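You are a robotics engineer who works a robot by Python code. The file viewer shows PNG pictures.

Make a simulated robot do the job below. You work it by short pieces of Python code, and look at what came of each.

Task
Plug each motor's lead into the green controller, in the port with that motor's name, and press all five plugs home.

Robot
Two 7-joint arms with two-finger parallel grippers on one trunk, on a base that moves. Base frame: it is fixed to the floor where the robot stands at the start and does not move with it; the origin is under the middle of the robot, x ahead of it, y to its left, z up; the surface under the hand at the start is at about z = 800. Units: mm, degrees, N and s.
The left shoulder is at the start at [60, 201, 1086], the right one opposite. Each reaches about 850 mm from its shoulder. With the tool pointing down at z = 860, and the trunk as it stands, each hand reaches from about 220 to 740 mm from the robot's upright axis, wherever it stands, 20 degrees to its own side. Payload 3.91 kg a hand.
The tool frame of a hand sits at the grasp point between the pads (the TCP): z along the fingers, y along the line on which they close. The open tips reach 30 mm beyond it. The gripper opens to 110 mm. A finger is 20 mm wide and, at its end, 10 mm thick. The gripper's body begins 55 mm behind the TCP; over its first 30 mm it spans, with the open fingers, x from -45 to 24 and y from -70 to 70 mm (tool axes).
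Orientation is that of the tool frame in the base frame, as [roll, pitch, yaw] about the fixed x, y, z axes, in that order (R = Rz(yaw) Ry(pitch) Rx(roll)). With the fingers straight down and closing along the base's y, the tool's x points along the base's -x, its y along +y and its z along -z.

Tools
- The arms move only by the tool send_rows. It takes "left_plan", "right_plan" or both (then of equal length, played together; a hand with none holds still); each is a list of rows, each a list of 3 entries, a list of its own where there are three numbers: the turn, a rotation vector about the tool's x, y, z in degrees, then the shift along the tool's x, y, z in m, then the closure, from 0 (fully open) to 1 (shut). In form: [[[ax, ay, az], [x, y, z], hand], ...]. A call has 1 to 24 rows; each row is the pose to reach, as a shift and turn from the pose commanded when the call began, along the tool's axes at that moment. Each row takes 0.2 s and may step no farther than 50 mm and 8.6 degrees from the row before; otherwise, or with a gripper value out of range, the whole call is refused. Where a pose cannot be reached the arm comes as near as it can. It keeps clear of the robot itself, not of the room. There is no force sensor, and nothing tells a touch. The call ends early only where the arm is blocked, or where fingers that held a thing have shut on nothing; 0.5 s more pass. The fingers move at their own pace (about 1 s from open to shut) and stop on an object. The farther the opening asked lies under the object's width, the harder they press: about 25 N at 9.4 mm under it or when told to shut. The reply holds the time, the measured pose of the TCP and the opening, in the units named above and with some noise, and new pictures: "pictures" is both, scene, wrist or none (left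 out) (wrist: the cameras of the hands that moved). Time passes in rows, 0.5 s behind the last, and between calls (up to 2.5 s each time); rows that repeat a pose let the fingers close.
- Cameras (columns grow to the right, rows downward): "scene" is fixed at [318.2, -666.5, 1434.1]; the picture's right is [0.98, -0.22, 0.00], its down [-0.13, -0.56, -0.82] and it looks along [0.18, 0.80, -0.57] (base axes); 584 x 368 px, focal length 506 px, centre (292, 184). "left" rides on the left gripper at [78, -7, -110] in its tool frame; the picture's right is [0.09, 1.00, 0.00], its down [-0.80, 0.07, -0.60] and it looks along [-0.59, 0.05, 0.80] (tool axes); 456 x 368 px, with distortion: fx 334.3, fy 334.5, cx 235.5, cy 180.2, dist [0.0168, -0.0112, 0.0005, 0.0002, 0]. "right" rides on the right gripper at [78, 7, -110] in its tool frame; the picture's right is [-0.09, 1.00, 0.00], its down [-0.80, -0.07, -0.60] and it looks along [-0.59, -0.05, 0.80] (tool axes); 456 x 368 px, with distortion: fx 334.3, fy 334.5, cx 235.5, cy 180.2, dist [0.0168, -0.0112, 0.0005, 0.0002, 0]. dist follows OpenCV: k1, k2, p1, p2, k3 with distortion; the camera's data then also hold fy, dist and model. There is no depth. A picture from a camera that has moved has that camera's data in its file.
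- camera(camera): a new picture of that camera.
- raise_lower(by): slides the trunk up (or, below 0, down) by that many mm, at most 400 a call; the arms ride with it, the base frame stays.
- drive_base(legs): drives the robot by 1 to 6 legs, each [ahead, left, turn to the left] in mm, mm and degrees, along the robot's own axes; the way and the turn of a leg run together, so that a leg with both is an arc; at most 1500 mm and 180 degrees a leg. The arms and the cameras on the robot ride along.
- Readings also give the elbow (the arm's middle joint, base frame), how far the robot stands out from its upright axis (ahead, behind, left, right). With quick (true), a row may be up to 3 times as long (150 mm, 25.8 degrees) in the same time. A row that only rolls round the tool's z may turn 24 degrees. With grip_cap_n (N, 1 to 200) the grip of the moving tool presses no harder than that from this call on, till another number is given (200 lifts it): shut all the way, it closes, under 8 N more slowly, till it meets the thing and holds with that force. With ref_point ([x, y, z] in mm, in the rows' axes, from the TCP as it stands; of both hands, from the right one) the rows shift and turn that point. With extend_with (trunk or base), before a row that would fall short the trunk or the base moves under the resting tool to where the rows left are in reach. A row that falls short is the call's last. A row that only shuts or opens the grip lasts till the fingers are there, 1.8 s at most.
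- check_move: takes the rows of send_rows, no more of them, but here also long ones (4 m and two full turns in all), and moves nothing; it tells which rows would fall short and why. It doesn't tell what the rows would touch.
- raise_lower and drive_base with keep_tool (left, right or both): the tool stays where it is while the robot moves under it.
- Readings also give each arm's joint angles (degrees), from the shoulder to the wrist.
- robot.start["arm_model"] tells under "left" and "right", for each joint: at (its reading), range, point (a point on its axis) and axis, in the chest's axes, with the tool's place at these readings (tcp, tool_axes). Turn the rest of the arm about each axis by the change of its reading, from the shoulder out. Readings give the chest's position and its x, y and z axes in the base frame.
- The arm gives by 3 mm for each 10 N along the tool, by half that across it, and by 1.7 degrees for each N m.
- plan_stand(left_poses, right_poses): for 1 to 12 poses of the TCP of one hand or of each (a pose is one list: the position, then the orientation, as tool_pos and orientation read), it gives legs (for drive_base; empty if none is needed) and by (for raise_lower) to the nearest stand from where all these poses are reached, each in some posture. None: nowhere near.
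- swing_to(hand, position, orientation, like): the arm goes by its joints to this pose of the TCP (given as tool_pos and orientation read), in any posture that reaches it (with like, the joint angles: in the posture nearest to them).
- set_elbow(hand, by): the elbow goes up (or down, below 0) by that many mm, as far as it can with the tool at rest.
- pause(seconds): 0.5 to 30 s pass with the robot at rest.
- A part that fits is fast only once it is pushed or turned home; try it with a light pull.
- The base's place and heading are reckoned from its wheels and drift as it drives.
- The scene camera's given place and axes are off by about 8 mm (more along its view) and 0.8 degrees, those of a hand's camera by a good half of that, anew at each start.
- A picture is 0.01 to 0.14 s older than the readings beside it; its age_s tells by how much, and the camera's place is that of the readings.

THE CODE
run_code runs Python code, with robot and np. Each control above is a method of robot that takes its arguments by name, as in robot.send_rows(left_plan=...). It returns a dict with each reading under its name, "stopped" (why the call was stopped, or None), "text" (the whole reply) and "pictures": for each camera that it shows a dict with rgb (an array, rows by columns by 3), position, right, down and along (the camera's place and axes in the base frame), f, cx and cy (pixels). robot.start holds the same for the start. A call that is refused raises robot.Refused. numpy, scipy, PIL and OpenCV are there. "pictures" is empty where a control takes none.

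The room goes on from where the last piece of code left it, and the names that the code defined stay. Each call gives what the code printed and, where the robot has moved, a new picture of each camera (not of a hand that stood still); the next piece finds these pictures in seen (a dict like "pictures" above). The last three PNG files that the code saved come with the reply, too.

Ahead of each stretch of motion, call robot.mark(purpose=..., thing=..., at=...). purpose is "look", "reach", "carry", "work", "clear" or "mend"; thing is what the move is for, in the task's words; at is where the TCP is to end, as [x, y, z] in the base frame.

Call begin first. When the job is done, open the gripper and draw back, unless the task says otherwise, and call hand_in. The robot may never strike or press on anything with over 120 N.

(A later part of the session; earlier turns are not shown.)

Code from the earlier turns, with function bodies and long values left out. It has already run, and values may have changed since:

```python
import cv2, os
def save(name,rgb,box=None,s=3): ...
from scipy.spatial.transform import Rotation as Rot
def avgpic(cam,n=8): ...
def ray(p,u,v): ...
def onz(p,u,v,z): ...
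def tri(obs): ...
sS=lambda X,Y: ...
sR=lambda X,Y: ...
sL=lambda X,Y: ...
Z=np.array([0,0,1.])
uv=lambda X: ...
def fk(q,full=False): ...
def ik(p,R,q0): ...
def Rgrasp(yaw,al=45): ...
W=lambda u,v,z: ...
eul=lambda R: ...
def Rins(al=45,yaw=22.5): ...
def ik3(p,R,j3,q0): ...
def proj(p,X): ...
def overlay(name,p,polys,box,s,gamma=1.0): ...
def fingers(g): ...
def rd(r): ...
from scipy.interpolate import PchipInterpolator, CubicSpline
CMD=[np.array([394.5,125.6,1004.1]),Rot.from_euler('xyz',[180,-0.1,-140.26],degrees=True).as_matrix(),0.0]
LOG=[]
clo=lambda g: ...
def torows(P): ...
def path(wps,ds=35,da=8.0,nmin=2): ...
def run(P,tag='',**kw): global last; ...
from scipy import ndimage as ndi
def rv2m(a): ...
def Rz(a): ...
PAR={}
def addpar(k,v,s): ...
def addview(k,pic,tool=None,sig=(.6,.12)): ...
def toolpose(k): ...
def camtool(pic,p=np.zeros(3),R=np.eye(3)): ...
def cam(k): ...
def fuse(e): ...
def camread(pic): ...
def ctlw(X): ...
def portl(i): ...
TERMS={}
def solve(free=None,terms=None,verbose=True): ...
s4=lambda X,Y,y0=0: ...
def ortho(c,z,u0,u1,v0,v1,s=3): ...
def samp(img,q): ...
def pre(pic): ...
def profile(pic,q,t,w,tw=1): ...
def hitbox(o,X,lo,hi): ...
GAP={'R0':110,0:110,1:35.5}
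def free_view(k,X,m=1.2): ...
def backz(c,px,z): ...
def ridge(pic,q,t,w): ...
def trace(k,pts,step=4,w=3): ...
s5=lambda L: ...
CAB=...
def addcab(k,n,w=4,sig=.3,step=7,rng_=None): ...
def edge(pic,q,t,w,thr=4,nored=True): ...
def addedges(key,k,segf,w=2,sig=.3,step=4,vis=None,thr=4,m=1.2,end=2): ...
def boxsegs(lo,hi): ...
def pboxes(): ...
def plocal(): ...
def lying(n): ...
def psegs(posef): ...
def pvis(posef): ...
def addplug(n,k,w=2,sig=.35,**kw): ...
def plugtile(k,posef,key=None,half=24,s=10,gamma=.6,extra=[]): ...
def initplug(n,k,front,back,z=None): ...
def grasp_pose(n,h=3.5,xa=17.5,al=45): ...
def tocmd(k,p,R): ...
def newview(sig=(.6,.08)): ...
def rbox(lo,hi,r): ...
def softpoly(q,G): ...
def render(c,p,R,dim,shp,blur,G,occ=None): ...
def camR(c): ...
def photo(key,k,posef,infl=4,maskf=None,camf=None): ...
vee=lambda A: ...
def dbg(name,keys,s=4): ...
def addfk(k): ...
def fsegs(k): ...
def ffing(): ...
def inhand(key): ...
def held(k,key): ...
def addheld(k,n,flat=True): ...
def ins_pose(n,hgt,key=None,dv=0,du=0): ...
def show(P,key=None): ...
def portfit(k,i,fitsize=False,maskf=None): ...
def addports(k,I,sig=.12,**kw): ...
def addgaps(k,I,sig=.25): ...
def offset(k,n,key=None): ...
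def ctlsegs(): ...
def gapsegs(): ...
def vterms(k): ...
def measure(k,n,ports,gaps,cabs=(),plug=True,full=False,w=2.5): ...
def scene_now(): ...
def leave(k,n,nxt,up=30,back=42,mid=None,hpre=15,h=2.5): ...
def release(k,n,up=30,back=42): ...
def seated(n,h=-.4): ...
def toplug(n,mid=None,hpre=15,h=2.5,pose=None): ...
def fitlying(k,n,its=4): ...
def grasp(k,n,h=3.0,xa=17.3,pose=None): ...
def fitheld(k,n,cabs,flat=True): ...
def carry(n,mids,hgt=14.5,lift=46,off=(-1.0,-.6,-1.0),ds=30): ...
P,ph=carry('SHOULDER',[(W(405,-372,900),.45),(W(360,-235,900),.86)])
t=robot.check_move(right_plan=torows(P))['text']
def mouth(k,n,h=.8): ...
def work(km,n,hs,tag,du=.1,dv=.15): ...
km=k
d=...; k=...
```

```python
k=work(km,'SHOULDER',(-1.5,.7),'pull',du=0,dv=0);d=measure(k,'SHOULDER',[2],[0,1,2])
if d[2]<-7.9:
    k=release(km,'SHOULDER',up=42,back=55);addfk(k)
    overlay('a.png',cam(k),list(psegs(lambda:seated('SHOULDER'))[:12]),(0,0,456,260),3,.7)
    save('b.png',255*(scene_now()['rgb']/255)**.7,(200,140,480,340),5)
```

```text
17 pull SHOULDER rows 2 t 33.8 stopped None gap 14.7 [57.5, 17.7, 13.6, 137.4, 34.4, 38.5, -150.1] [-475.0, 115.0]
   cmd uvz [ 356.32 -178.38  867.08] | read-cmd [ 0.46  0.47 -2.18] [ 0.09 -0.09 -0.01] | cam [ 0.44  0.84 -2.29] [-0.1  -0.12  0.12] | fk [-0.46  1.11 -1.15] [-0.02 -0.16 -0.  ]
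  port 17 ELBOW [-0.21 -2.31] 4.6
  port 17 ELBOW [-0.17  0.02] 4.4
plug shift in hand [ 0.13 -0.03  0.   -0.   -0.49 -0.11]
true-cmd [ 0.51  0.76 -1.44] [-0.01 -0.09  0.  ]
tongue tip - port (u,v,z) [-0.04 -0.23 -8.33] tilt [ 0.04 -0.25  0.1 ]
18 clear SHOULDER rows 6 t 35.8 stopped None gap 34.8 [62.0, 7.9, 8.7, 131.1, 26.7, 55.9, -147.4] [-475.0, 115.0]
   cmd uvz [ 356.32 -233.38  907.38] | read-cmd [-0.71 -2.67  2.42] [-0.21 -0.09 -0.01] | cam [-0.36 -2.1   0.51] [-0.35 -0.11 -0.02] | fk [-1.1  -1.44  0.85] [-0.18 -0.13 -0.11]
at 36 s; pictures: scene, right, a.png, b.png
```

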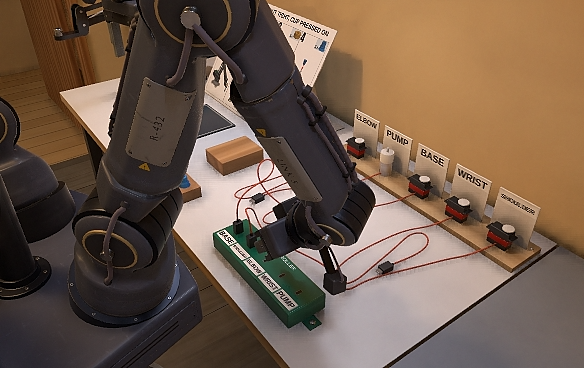

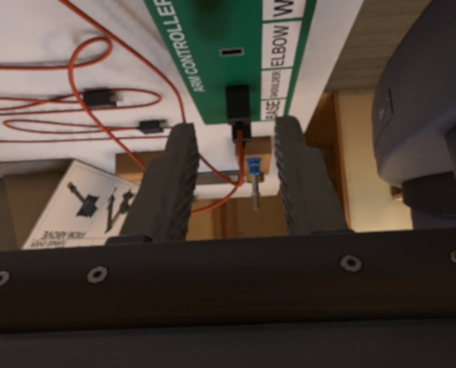

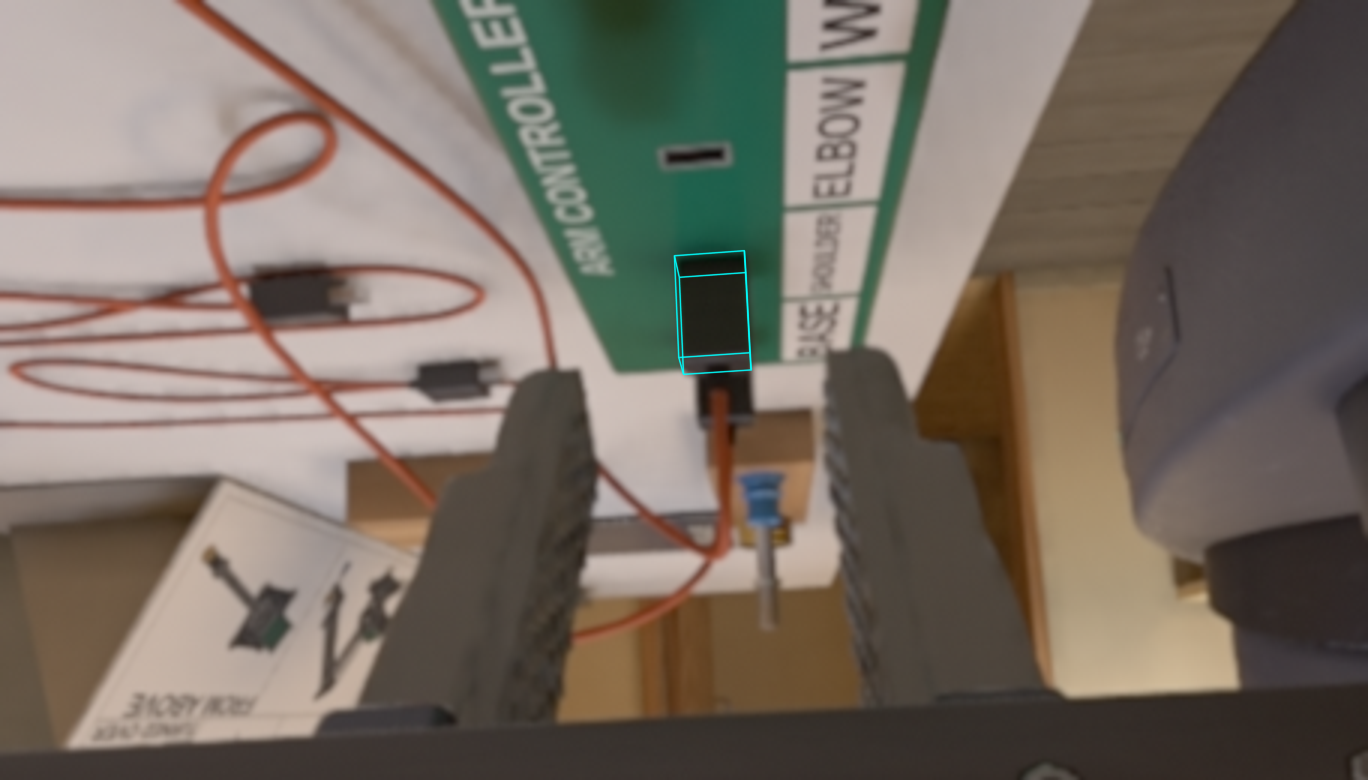

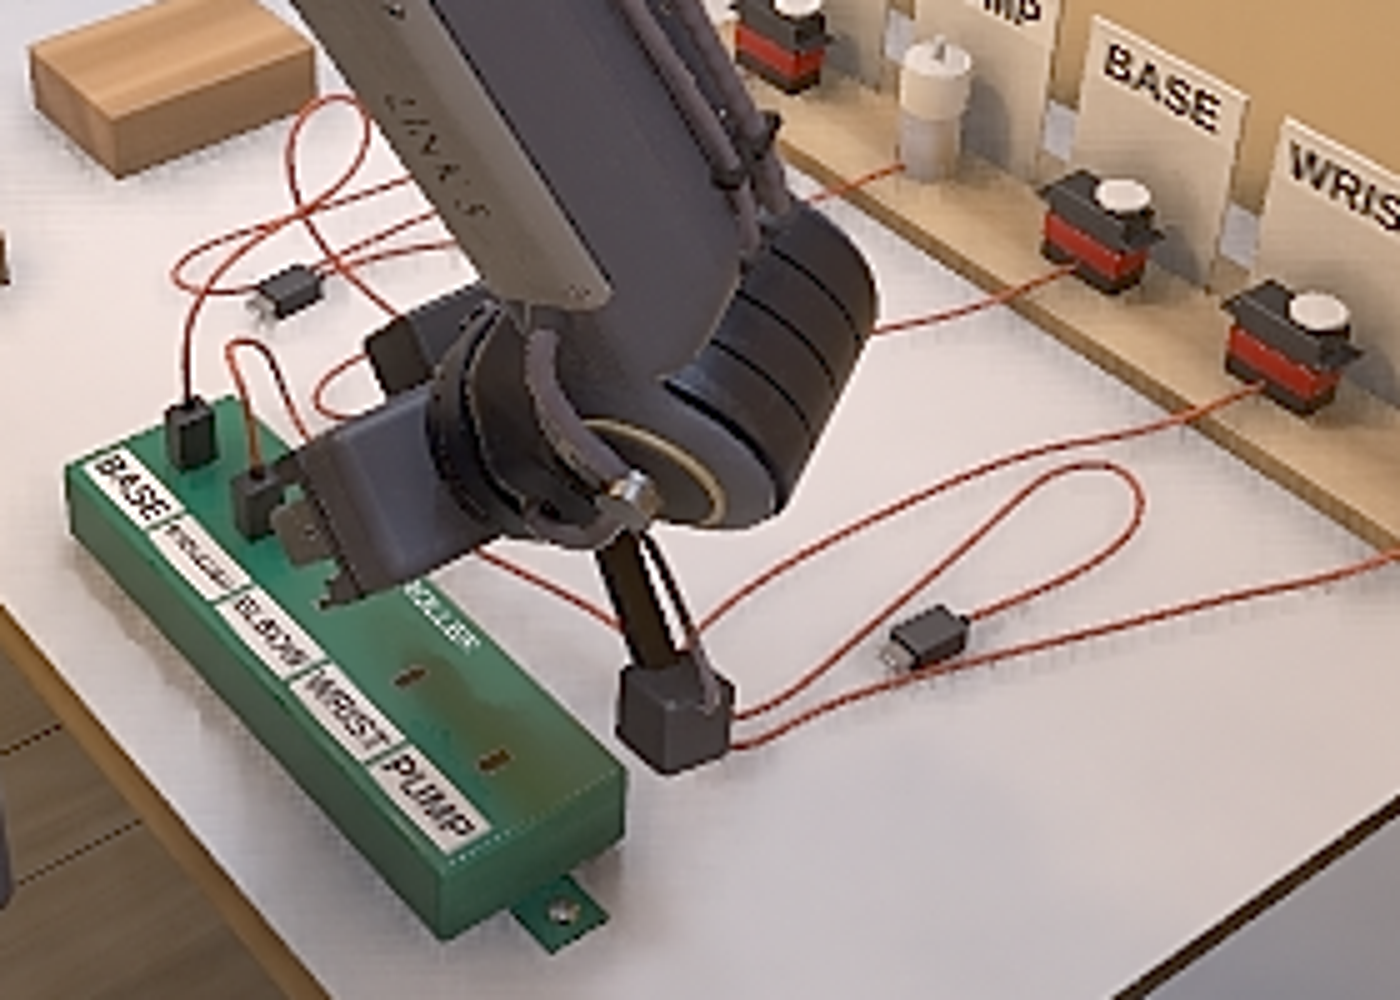

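```python
P,pg=toplug('WRIST',h=3.3);t=robot.check_move(right_plan=torows(P))['text'];print(t);assert 'every row' in t
robot.mark(purpose='reach',thing='plug of the WRIST motor lead',at=pg.tolist())
run(P,'pregrasp WRIST');k=newview();addfk(k)
overlay('a.png',cam(k),list(psegs(lambda:lying('WRIST'))),(0,0,456,260),4,.7)
```

```text
every row is in reach
19 pregrasp WRIST rows 16 t 39.5 stopped None gap 34.8 [23.7, 55.2, -8.7, 61.5, -14.7, 99.7, -1.8] [-475.0, 115.0]
   cmd uvz [ 550.45 -313.47  847.75] | read-cmd [ 0.25 -1.11 -0.45] [-0.28  0.12 -0.03] | cam [ 1.29 -2.36 -0.66] [-0.22  0.25 -0.1 ] | fk [-1.24 -0.76  0.57] [-0.2   0.08 -0.1 ]
at 39 s; pictures: scene, right, a.png
```

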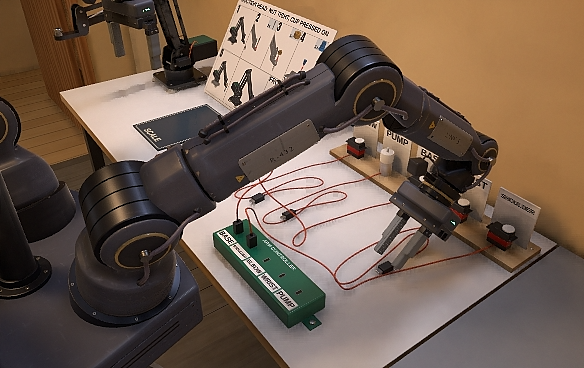

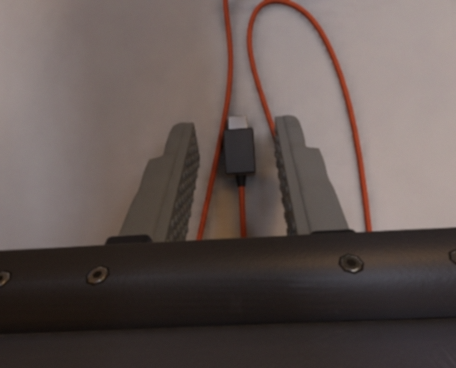

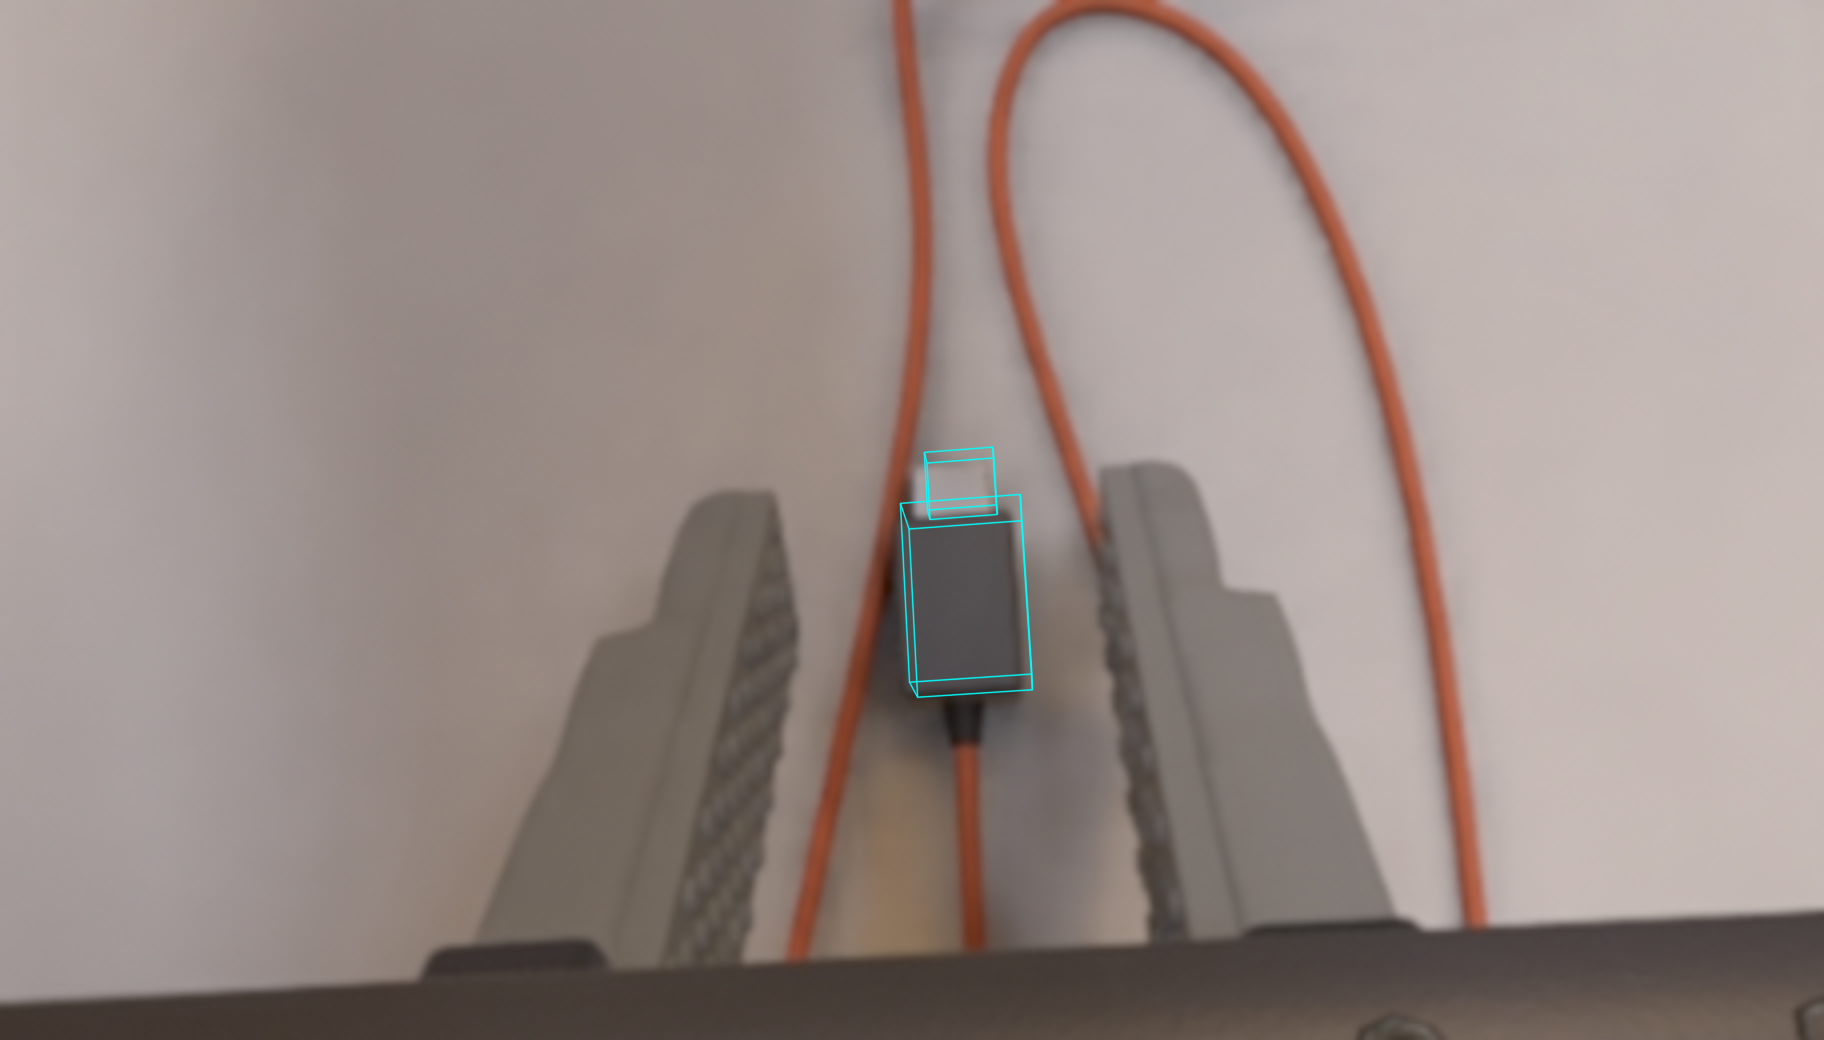

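```python
CAB['W']=(k,trace(k,[s4(*a) for a in [(1080,485),(1040,360),(1005,240),(997,150),(1012,65),(1045,22)]]))
CAB['W2']=(k,trace(k,[s4(*a) for a in [(1200,35),(1270,110),(1330,220),(1385,380),(1430,580),(1472,890)]]))
for c in ('W','W2'):
    for kk in ('S','R0',2,3): addcab(kk,c,3,sig=.5,step=12)
for kk in ('S','R0'): TERMS.pop((('pl','WRIST'),kk))
solve(free=[('v',k)],verbose=False);initplug('WRIST',k,s4(952,513),s4(961,688));fitlying(k,'WRIST')
print({t:round(float(np.sqrt(np.mean(TERMS[t]()**2))),2) for t in TERMS if t[0]=='cab' and t[2] in('W','W2')})
sc=scene_now();px=trace(k,[s4(*a) for a in [(905,30),(922,220),(912,400),(885,550),(850,720),(803,930)]])[::20]
for i in range(len(px)-1):
    best=[]
    for z in (801.7,806.7):
        X=backz(cam(k),px[i:i+2],z);q=proj(sc,X);t=(q[1]-q[0])/np.linalg.norm(q[1]-q[0]);best.append((q[0],t))
    e=ridge(sc,*best[0],2.5);nn=np.array([-best[0][1][1],best[0][1][0]])
    if e is not None: print(uv(backz(cam(k),px[i:i+1],801.7)[0]).round(0),'height over lying',round(5*((e-best[0][0])@nn)/((best[1][0]-best[0][0])@nn),1))
```

```text
WRIST [600.82 -77.11  20.57  -0.01   0.32  -0.14] rms 2.4136005498579776 true-cmd [-0.1  -0.7   0.66]
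{('cab', 'S', 'W'): 0.6, ('cab', 'R0', 'W'): 0.79, ('cab', 2, 'W'): 0.23, ('cab', 'S', 'W2'): 0.71, ('cab', 'R0', 'W2'): 0.58}
[ 443. -312.  802.] height over lying 6.1
[ 456. -311.  802.] height over lying -0.6
[ 468. -312.  802.] height over lying -0.9
[ 480. -313.  802.] height over lying -0.6
[ 492. -315.  802.] height over lying -0.3
[ 503. -317.  802.] height over lying -0.2
[ 514. -321.  802.] height over lying 0.3
[ 525. -324.  802.] height over lying 0.6
[ 535. -327.  802.] height over lying -0.0
[ 546. -330.  802.] height over lying -0.2
[ 556. -334.  802.] height over lying 0.0
at 39 s; pictures: none, as the robot has not moved
```

```python
k=grasp(k,'WRIST',h=3.7);fitheld(k,'WRIST',['W','W2'])
```

```text
step [  0.2    0.34 -16.16] [ 0.21 -0.22 -0.03]
20 grasp WRIST rows 3 t 40.8 stopped None gap 14.9 [24.2, 56.8, -8.7, 61.3, -14.7, 97.8, -1.9] [-475.0, 115.0]
   cmd uvz [ 550.65 -313.13  831.59] | read-cmd [ 0.55 -1.57 -0.19] [-0.3  -0.08 -0.01] | cam [ 0.46 -1.76 -1.06] [-0.3   0.11 -0.03] | fk [-1.03 -1.04  0.3 ] [-0.33 -0.13  0.05]
in hand [-16.85  -0.15   2.6    0.09   0.14   0.29] rms 3.49867130746066 true-cmd [ 0.03 -1.33  0.09]
at 41 s; pictures: scene, right, a.png
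```

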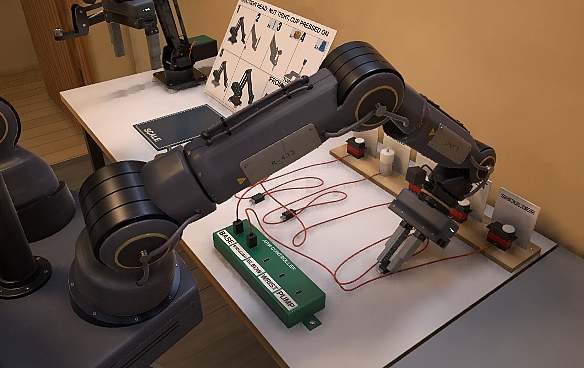

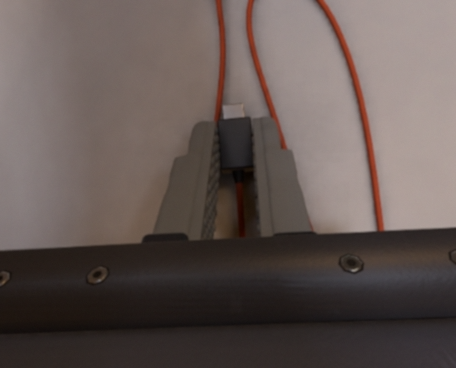

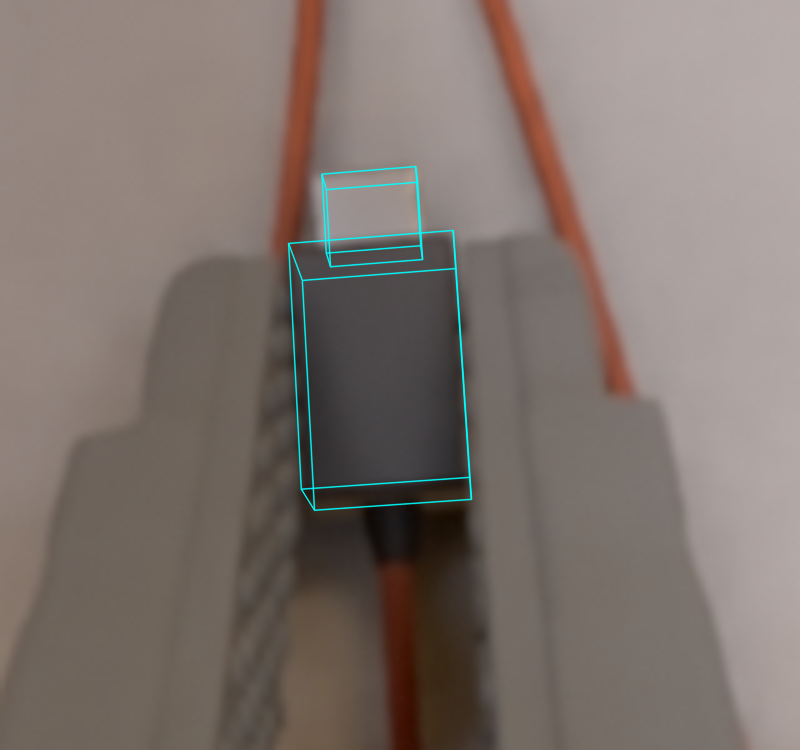

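```python
P,ph=carry('WRIST',[(W(455,-298,903),.42),(W(385,-282,903),.8)],off=(0,0,-.3));t=robot.check_move(right_plan=torows(P))['text'];print(t)
assert 'every row' in t
robot.mark(purpose='carry',thing='plug of the WRIST motor lead',at=ph.tolist())
run(P,'hover WRIST');k=newview();addfk(k)
measure(k,'WRIST',[3,4],[2,3],());save('b.png',255*(LOG[k]['pic']['rgb']/255)**.7,(0,0,456,260),3)
```

```text
every row is in reach
21 hover WRIST rows 17 t 44.6 stopped None gap 14.8 [66.6, 15.2, 6.8, 126.0, 24.3, 56.3, -152.2] [-475.0, 115.0]
   cmd uvz [ 356.74 -269.63  879.93] | read-cmd [ 0.85 -0.48 -2.23] [-0.06 -0.07 -0.44] | cam [ 0.03 -1.87 -0.73] [-0.09 -0.06 -0.24] | fk [-0.19 -1.03 -0.8 ] [-0.07 -0.15 -0.37]
  port 21 WRIST [-0.51 -1.81] 3.8
  port 21 PUMP [-0.37 -2.58] 4.3
  port 21 WRIST [-0.28 -0.02] 2.8
  port 21 PUMP [-0.03  0.01] 4.0
plug shift in hand [ 0.28  0.13  0.01  0.   -0.15  0.32]
true-cmd [ 0.42 -0.65 -0.79] [-0.05 -0.03 -0.36]
tongue tip - port (u,v,z) [ 0.59 -0.74  6.06] tilt [-0.13 -0.11 -0.19]
at 45 s; pictures: scene, right, a.png, b.png
```

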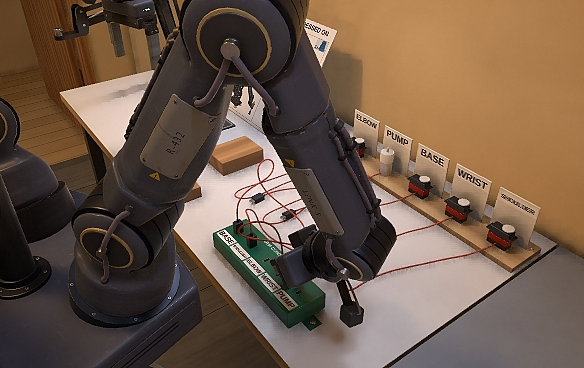

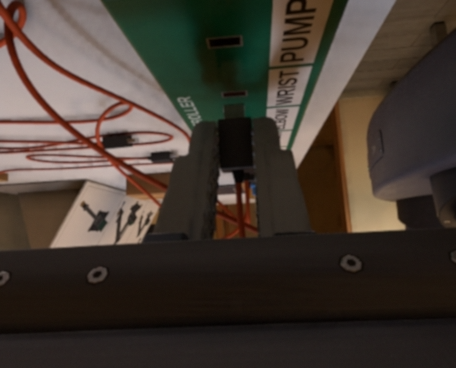

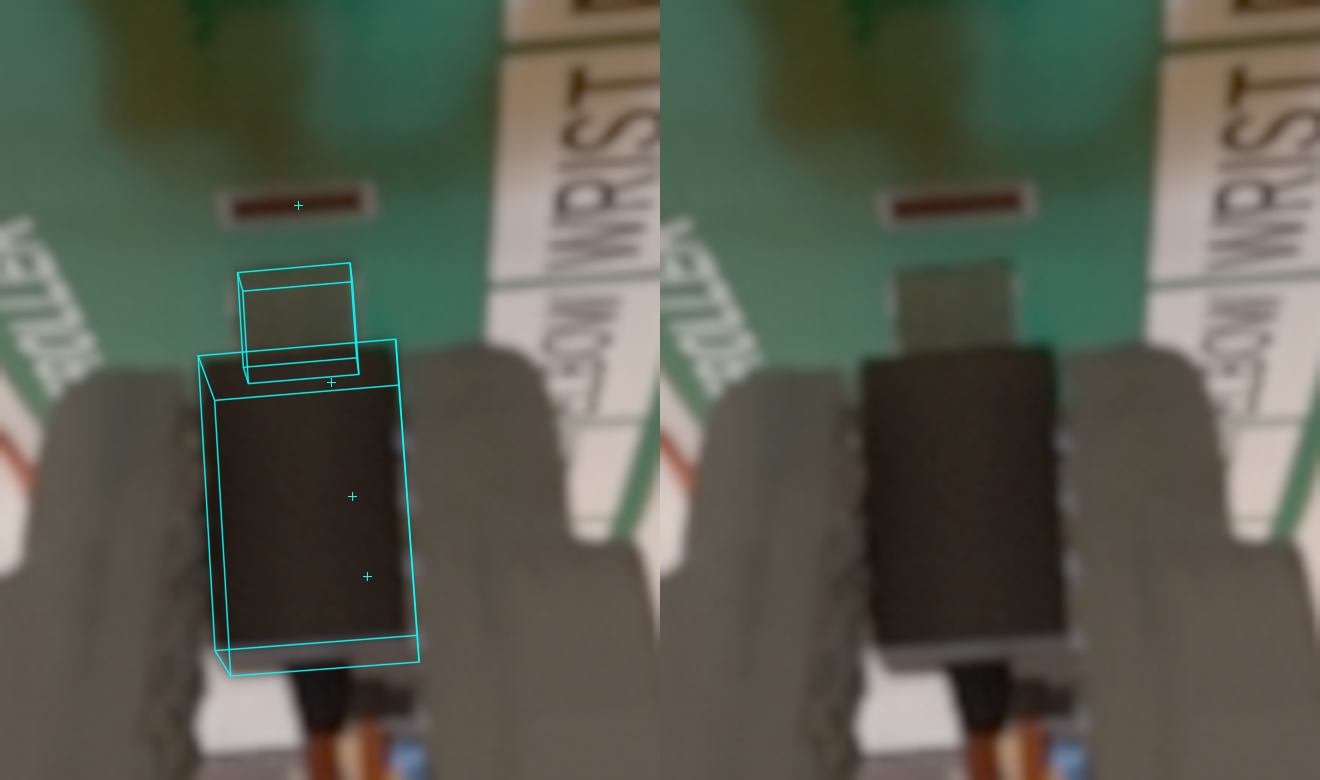

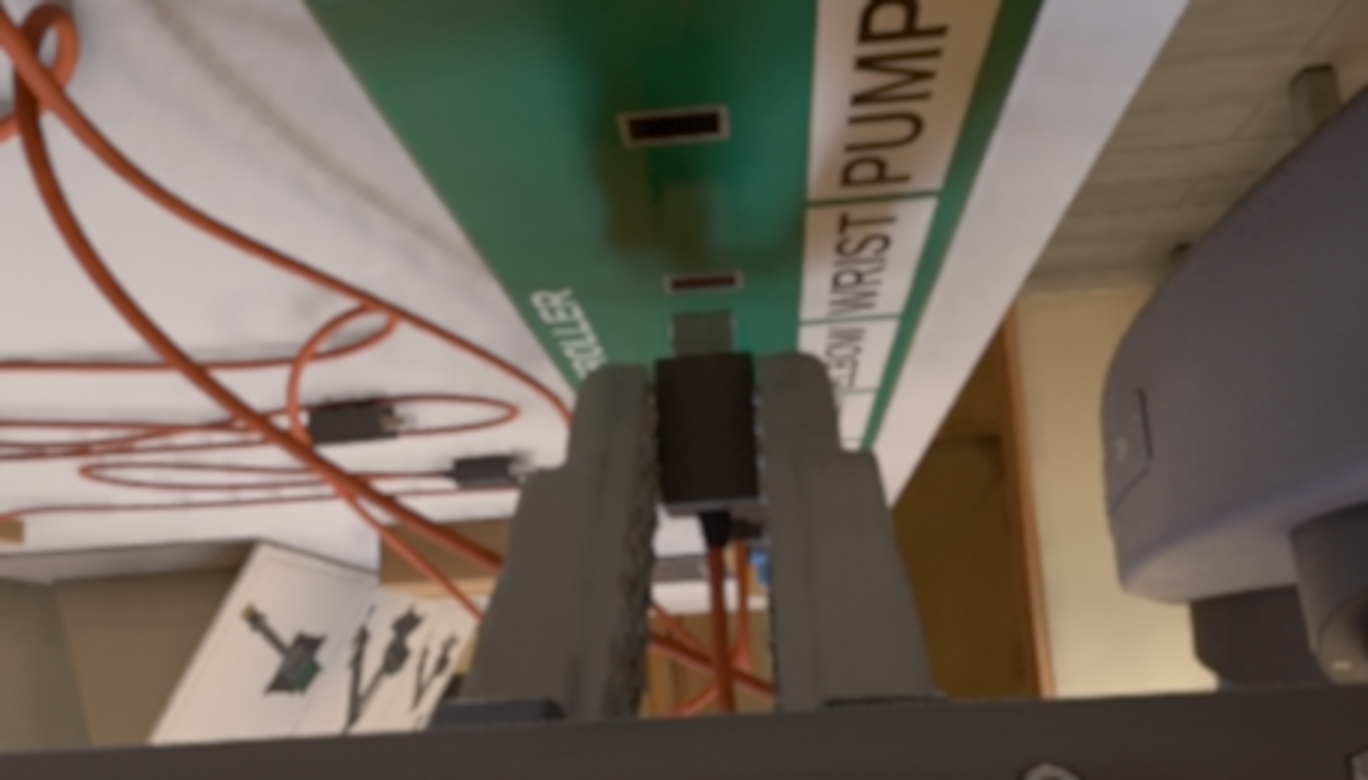

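```python
PAR['h','WRIST']=PAR['h',('WRIST',k)].copy()
km=mouth(k,'WRIST');d=measure(km,'WRIST',[4],[2,3])
if np.hypot(*d[:2])<1.0 and d[2]>-.3:
    h0=7.8+d[2]
    k=work(km,'WRIST',(min(h0,8.3),6.8,5.2,3.2),'enter',du=0,dv=.1);d=measure(k,'WRIST',[4],[2,3])
    if d[2]<-1.9:
        k=work(km,'WRIST',(1,-1.2,-3.3,-5),'home',du=0,dv=.1);d=measure(k,'WRIST',[4],[2,3])
```

```text
22 mouth WRIST rows 2 t 45.5 stopped None gap 14.8 [66.3, 16.6, 6.8, 125.7, 23.8, 55.8, -152.1] [-475.0, 115.0]
   cmd uvz [ 356.61 -268.68  874.3 ] | read-cmd [ 0.87 -0.18 -1.  ] [0.27 0.06 0.04] | cam [-0.17 -1.87 -0.55] [ 0.16 -0.02  0.01] | fk [-0.41 -0.57 -0.8 ] [ 0.22 -0.05  0.08]
  port 22 PUMP [-1.77  0.26] 4.8
  port 22 PUMP [-0.05  0.01] 4.8
plug shift in hand [ 0.15 -0.06  0.02  0.   -0.53 -0.01]
true-cmd [-0.2  -1.06 -0.77] [ 0.24  0.08 -0.01]
tongue tip - port (u,v,z) [-0.86 -0.01  0.87] tilt [0.29 0.12 0.35]
23 enter WRIST rows 4 t 46.7 stopped None gap 14.8 [66.2, 17.1, 6.8, 125.9, 24.2, 54.7, -152.1] [-475.0, 115.0]
   cmd uvz [ 357.24 -268.38  868.88] | read-cmd [ 0.45 -1.01  1.12] [ 0.25  0.25 -0.14] | cam [-0.53 -0.31  0.7 ] [ 0.07  0.11 -0.07] | fk [ 0.14 -0.11  1.07] [ 0.22  0.07 -0.09]
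  port 23 PUMP [ 0.63 -1.88] 5.1
  port 23 PUMP [-0.12  0.01] 4.9
plug shift in hand [ 0.13  0.01  0.   -0.   -0.55  0.2 ]
true-cmd [ 0.3  -0.07  1.26] [ 0.13  0.2  -0.11]
tongue tip - port (u,v,z) [ 0.46  1.02 -2.7 ] tilt [-0.11  0.12 -0.11]
24 home WRIST rows 4 t 47.7 stopped None gap 14.8 [66.6, 18.4, 6.8, 125.9, 24.5, 53.7, -153.1] [-475.0, 115.0]
   cmd uvz [ 357.24 -268.38  860.68] | read-cmd [0.75 0.17 3.12] [ 0.35 -0.11 -0.3 ] | cam [ 0.39 -0.94  3.75] [ 0.34 -0.09 -0.14] | fk [-0.36 -0.02  2.8 ] [ 0.41 -0.06 -0.18]
  port 24 PUMP [-2.22 -0.15] 4.9
  port 24 PUMP [-0.11  0.01] 4.9
plug shift in hand [ 0.05  0.02 -0.    0.   -0.41  0.12]
true-cmd [-0.11 -0.17  3.47] [ 0.39 -0.05 -0.22]
tongue tip - port (u,v,z) [ 0.27  1.09 -8.57] tilt [ 0.15 -0.13 -0.22]
at 48 s; pictures: scene, right, a.png
```

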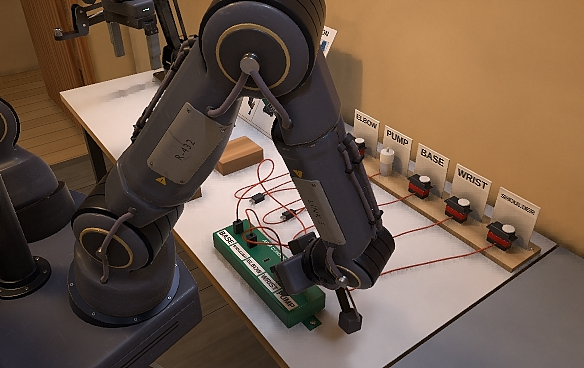

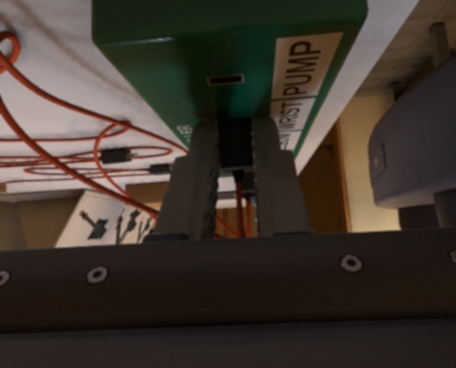

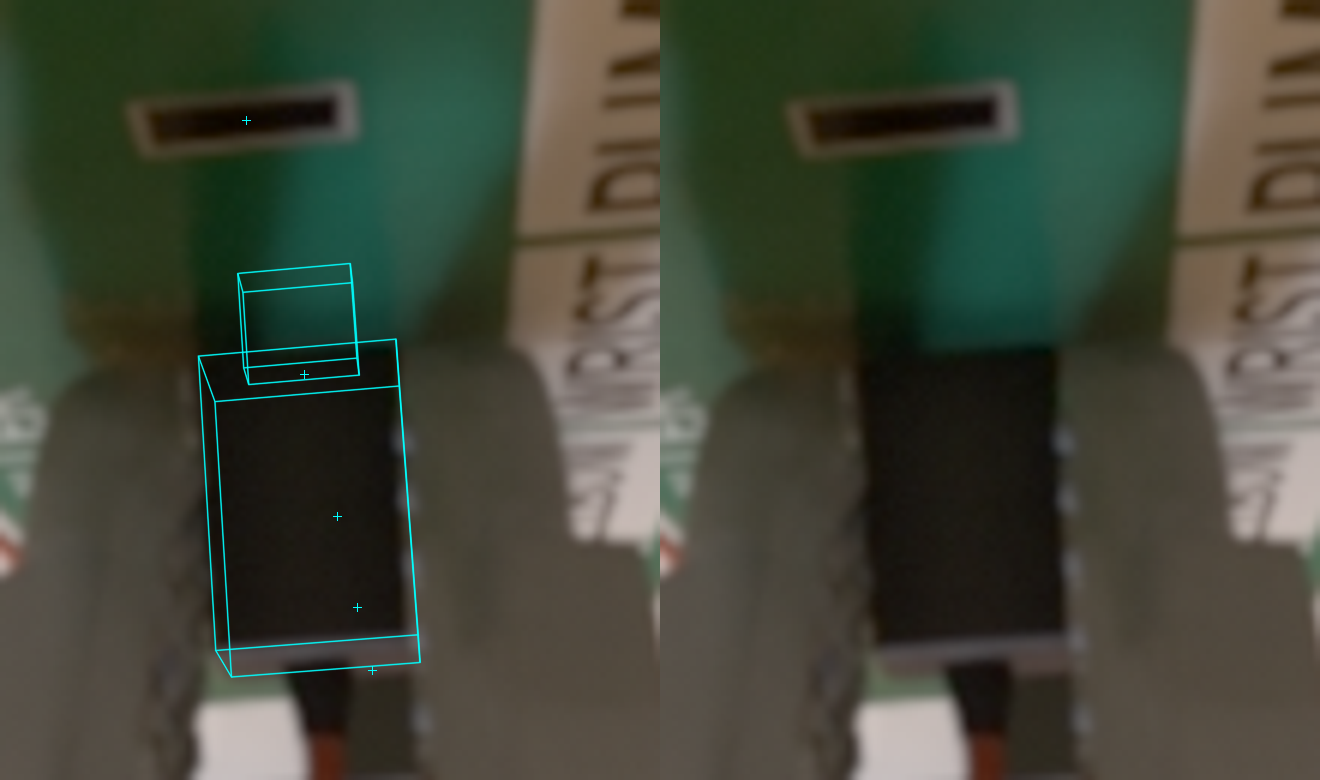

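```python
k=work(km,'WRIST',(-1.7,.5),'pull',du=0,dv=.4);d=measure(k,'WRIST',[4],[2,3])
if d[2]<-8.15:
    k=release(km,'WRIST',up=48,back=52);addfk(k)
    overlay('a.png',cam(k),list(psegs(lambda:seated('WRIST'))[:12]),(0,0,456,260),3,.7)
    save('b.png',255*(scene_now()['rgb']/255)**.7,(200,140,480,340),5)
```

```text
25 pull WRIST rows 2 t 48.3 stopped None gap 14.8 [66.3, 17.8, 6.8, 126.3, 24.3, 53.3, -152.5] [-475.0, 115.0]
   cmd uvz [ 357.24 -268.08  866.18] | read-cmd [ 0.78  0.19 -2.08] [-0.15  0.04 -0.36] | cam [ 0.06 -0.32 -2.32] [-0.37  0.14 -0.14] | fk [-0.88  0.34 -1.55] [-0.18  0.06 -0.26]
  port 25 PUMP [-1.49 -1.11] 5.0
  port 25 PUMP [-0.05  0.01] 5.0
plug shift in hand [ 0.03  0.02 -0.    0.   -0.33  0.1 ]
true-cmd [-0.03  0.02 -1.8 ] [-0.3   0.13 -0.24]
tongue tip - port (u,v,z) [ 0.24  1.11 -8.65] tilt [-0.54  0.05 -0.24]
26 clear WRIST rows 6 t 50.4 stopped None gap 34.9 [69.5, 11.3, 4.1, 118.4, 20.7, 68.7, -151.5] [-475.0, 115.0]
   cmd uvz [ 357.24 -320.48  912.68] | read-cmd [-0.92  0.69  1.62] [ 0.05 -0.17 -0.27] | cam [-0.75 -0.96  1.2 ] [-0.03 -0.15 -0.2 ] | fk [-2.15  0.6   1.02] [ 0.14 -0.09 -0.28]
at 50 s; pictures: scene, right, a.png, b.png
```

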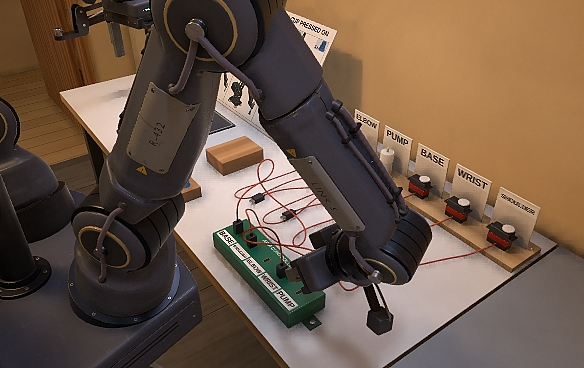

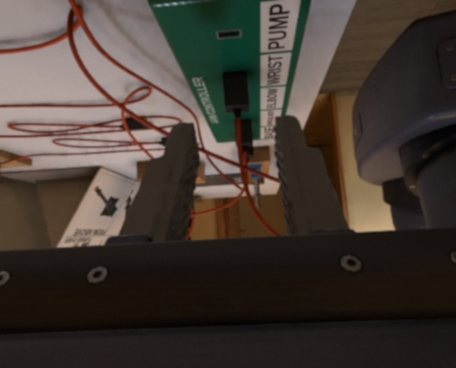

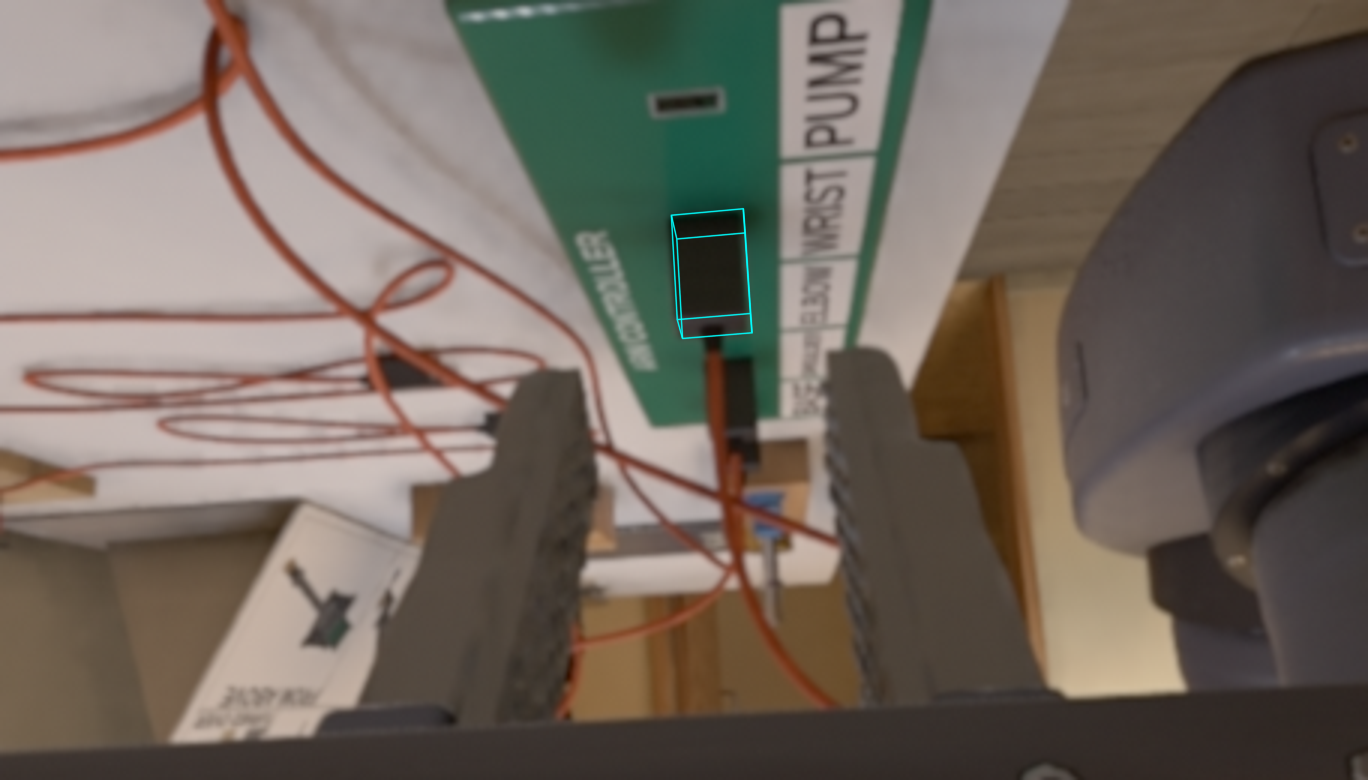

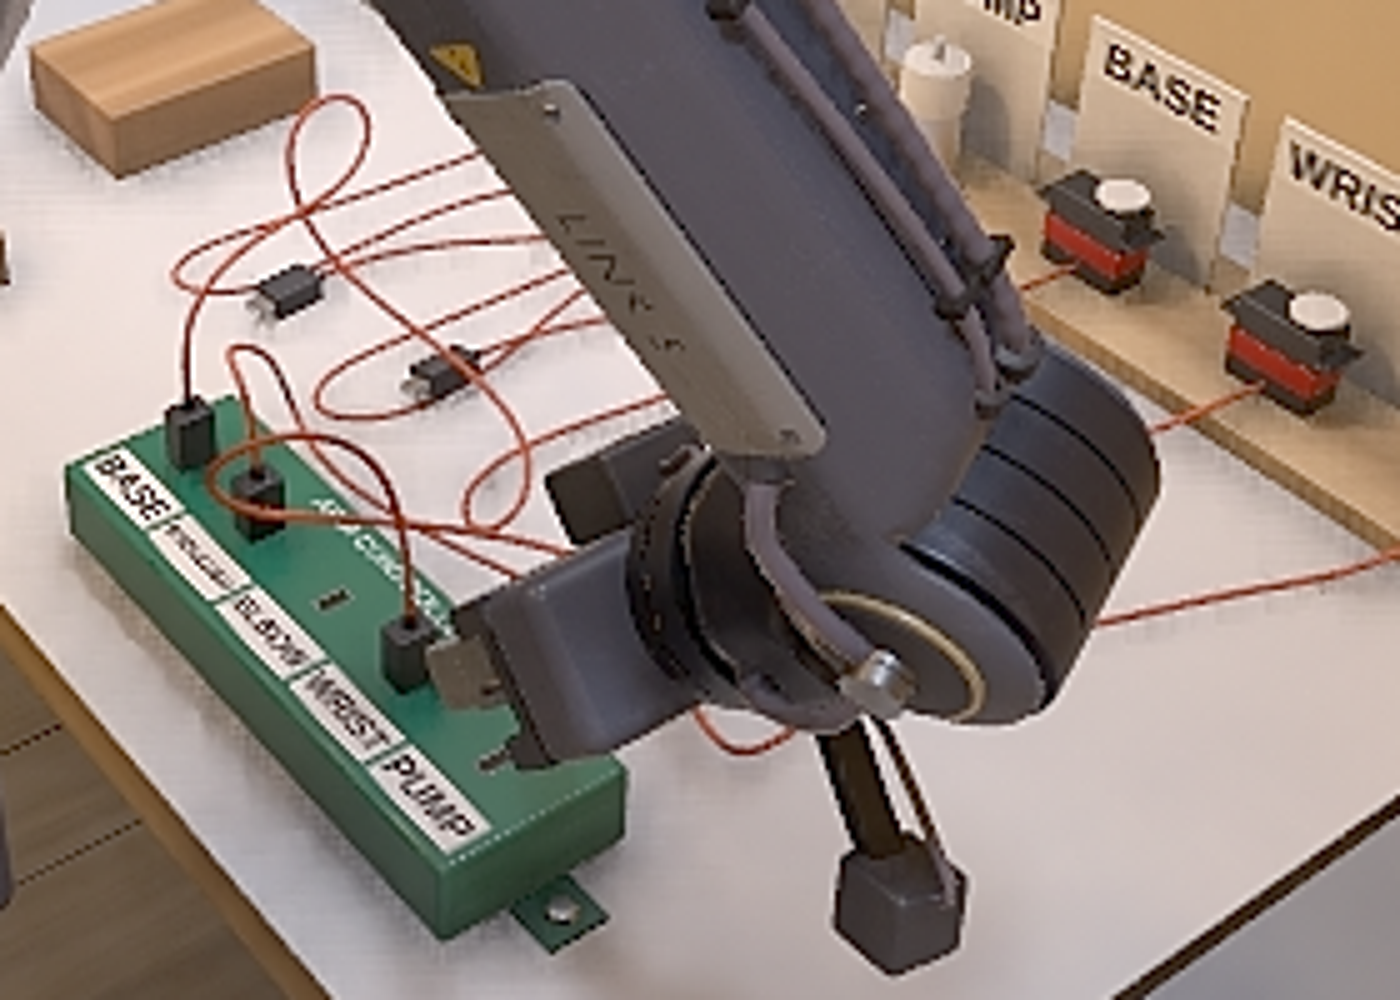

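```python
for kk,pp in ((10,[1]),(18,[2]),(26,[4])):
    addports(kk,pp);addedges('ctl',kk,ctlsegs,w=2.5,step=10);solve(free=[('v',kk)],terms=vterms(kk),verbose=False)
def reddist(pic):
    I=np.asarray(pic['rgb'],float);m=((I[...,0]-I[...,1])/(I[...,0]+15)>.33)&((I[...,1]-I[...,2])<.55*(I[...,0]-I[...,1]))
    return ndi.distance_transform_edt(~m)-.4*ndi.distance_transform_edt(m)
def lift3d(c,pts,views,z0=None,z1=None,step=2.0,zs=np.arange(801,1010,2.)):
    pts=np.array(pts,float);s=np.r_[0,np.cumsum(np.linalg.norm(np.diff(pts,axis=0),axis=1))];q=CubicSpline(s,pts)(np.arange(0,s[-1],step))
    X=np.array([backz(c,q,z) for z in zs]).transpose(1,0,2);C=np.zeros(X.shape[:2])
    for kk in views:
        cc=cam(kk);D=np.minimum(reddist(cc),7);occ=np.zeros(D.shape,np.uint8);g=GAP[kk]/2;ct=camtool(cc)
        for sg in (1,-1):
            for lo,hi in (([-10,g,-50],[10,g+10,30]),([-10,g,-50],[10,g+17,5])):
                cv2.fillConvexPoly(occ,cv2.convexHull(proj(ct,rbox(np.array(lo,float),np.array(hi,float),.01)*[1,sg,1]).astype(np.int32)),1)
        yy,xx=np.mgrid[:368,:456];D[(occ>0)|(yy>248-xx*23/456)]=1.8
        p=proj(cc,X.reshape(-1,3));v=ndi.map_coordinates(D,[p[:,1],p[:,0]],order=1,cval=1.8)
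        d=X.reshape(-1,3)-cc['position'];v[d@cc['along']<.6*np.linalg.norm(d,axis=1)]=1.8;C+=v.reshape(C.shape)/len(views)
    if z0: C[0]+=(zs-z0)**2
    if z1: C[-1]+=(zs-z1)**2
    T=.05*(zs[:,None]-zs[None])**2;A=C[0];B=[]
    for i in range(1,len(q)): M=A[None]+T;B.append(M.argmin(1));A=M.min(1)+C[i]
    j=[A.argmin()]
    for b in B[::-1]: j.append(b[j[-1]])
    return ndi.gaussian_filter1d(X[np.arange(len(q)),j[::-1]],1.2,axis=0,mode='nearest')
sb=lambda L:[(200+X/5-.5,140+Y/5-.5) for X,Y in L]
sc=scene_now();C3={}
C3['BASE']=lift3d(sc,sb([(187,395),(190,330),(212,285),(255,240),(305,210),(350,170),(367,125),(345,97),(310,112),(290,160),(303,220),(345,272),(410,325),(470,378),(515,425),(525,475),(508,518),(482,528),(467,505),(490,468),(540,440),(600,418)]),[4,10,13,16,18,21,26],z0=865,z1=802)
C3['WRIST']=lift3d(sc,sb([(411,615),(407,560),(398,505),(365,455),(305,436),(240,450),(212,478),(235,503),(310,516),(400,521),(480,531),(565,553)]),[26],z0=865)
C3['SHOULDER']=lift3d(sc,sb([(256,462),(245,410),(230,360),(245,346),(275,370),(300,420),(335,472),(385,510),(450,545),(515,577)]),[18,21,26],z0=865)
for n in C3: print(n,[uv(x).round().astype(int).tolist() for x in C3[n][::4]])
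overlay('a.png',cam(26),list(C3.values()),(0,0,456,260),3,.7);overlay('b.png',cam(18),[C3['BASE'],C3['SHOULDER']],(0,0,456,260),3,.7)
```

```text
port 10 SHOULDER [-0.81 -0.48] 4.2
  port 18 ELBOW [0.11 0.15] 3.9
  port 26 PUMP [-1.19 -0.14] 2.7
BASE [[357, -105, 866], [359, -103, 880], [365, -102, 895], [376, -98, 903], [390, -95, 908], [405, -94, 912], [420, -93, 914], [436, -90, 917], [452, -81, 921], [466, -59, 921], [459, -46, 921], [439, -57, 921], [424, -75, 919], [419, -88, 911], [422, -96, 899], [433, -97, 881], [442, -104, 870], [449, -114, 861], [454, -126, 854], [458, -139, 847], [465, -149, 836], [467, -160, 827], [461, -170, 817], [450, -176, 809], [442, -167, 803], [453, -150, 803], [472, -143, 803], [490, -143, 803], [507, -145, 803]]
WRIST [[356, -246, 867], [356, -245, 881], [360, -239, 892], [376, -210, 880], [386, -181, 870], [384, -163, 867], [372, -158, 873], [361, -149, 869], [363, -118, 838], [361, -120, 826], [361, -146, 835], [360, -174, 854], [357, -205, 877], [356, -231, 895], [355, -253, 909], [359, -270, 917], [364, -283, 921], [368, -296, 925]]
SHOULDER [[357, -153, 867], [358, -150, 881], [358, -137, 889], [370, -124, 890], [375, -135, 888], [364, -167, 898], [357, -189, 900], [355, -206, 899], [354, -224, 901], [353, -245, 907], [353, -264, 913], [354, -282, 918], [362, -288, 911]]
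at 50 s; pictures: a.png, b.png
```

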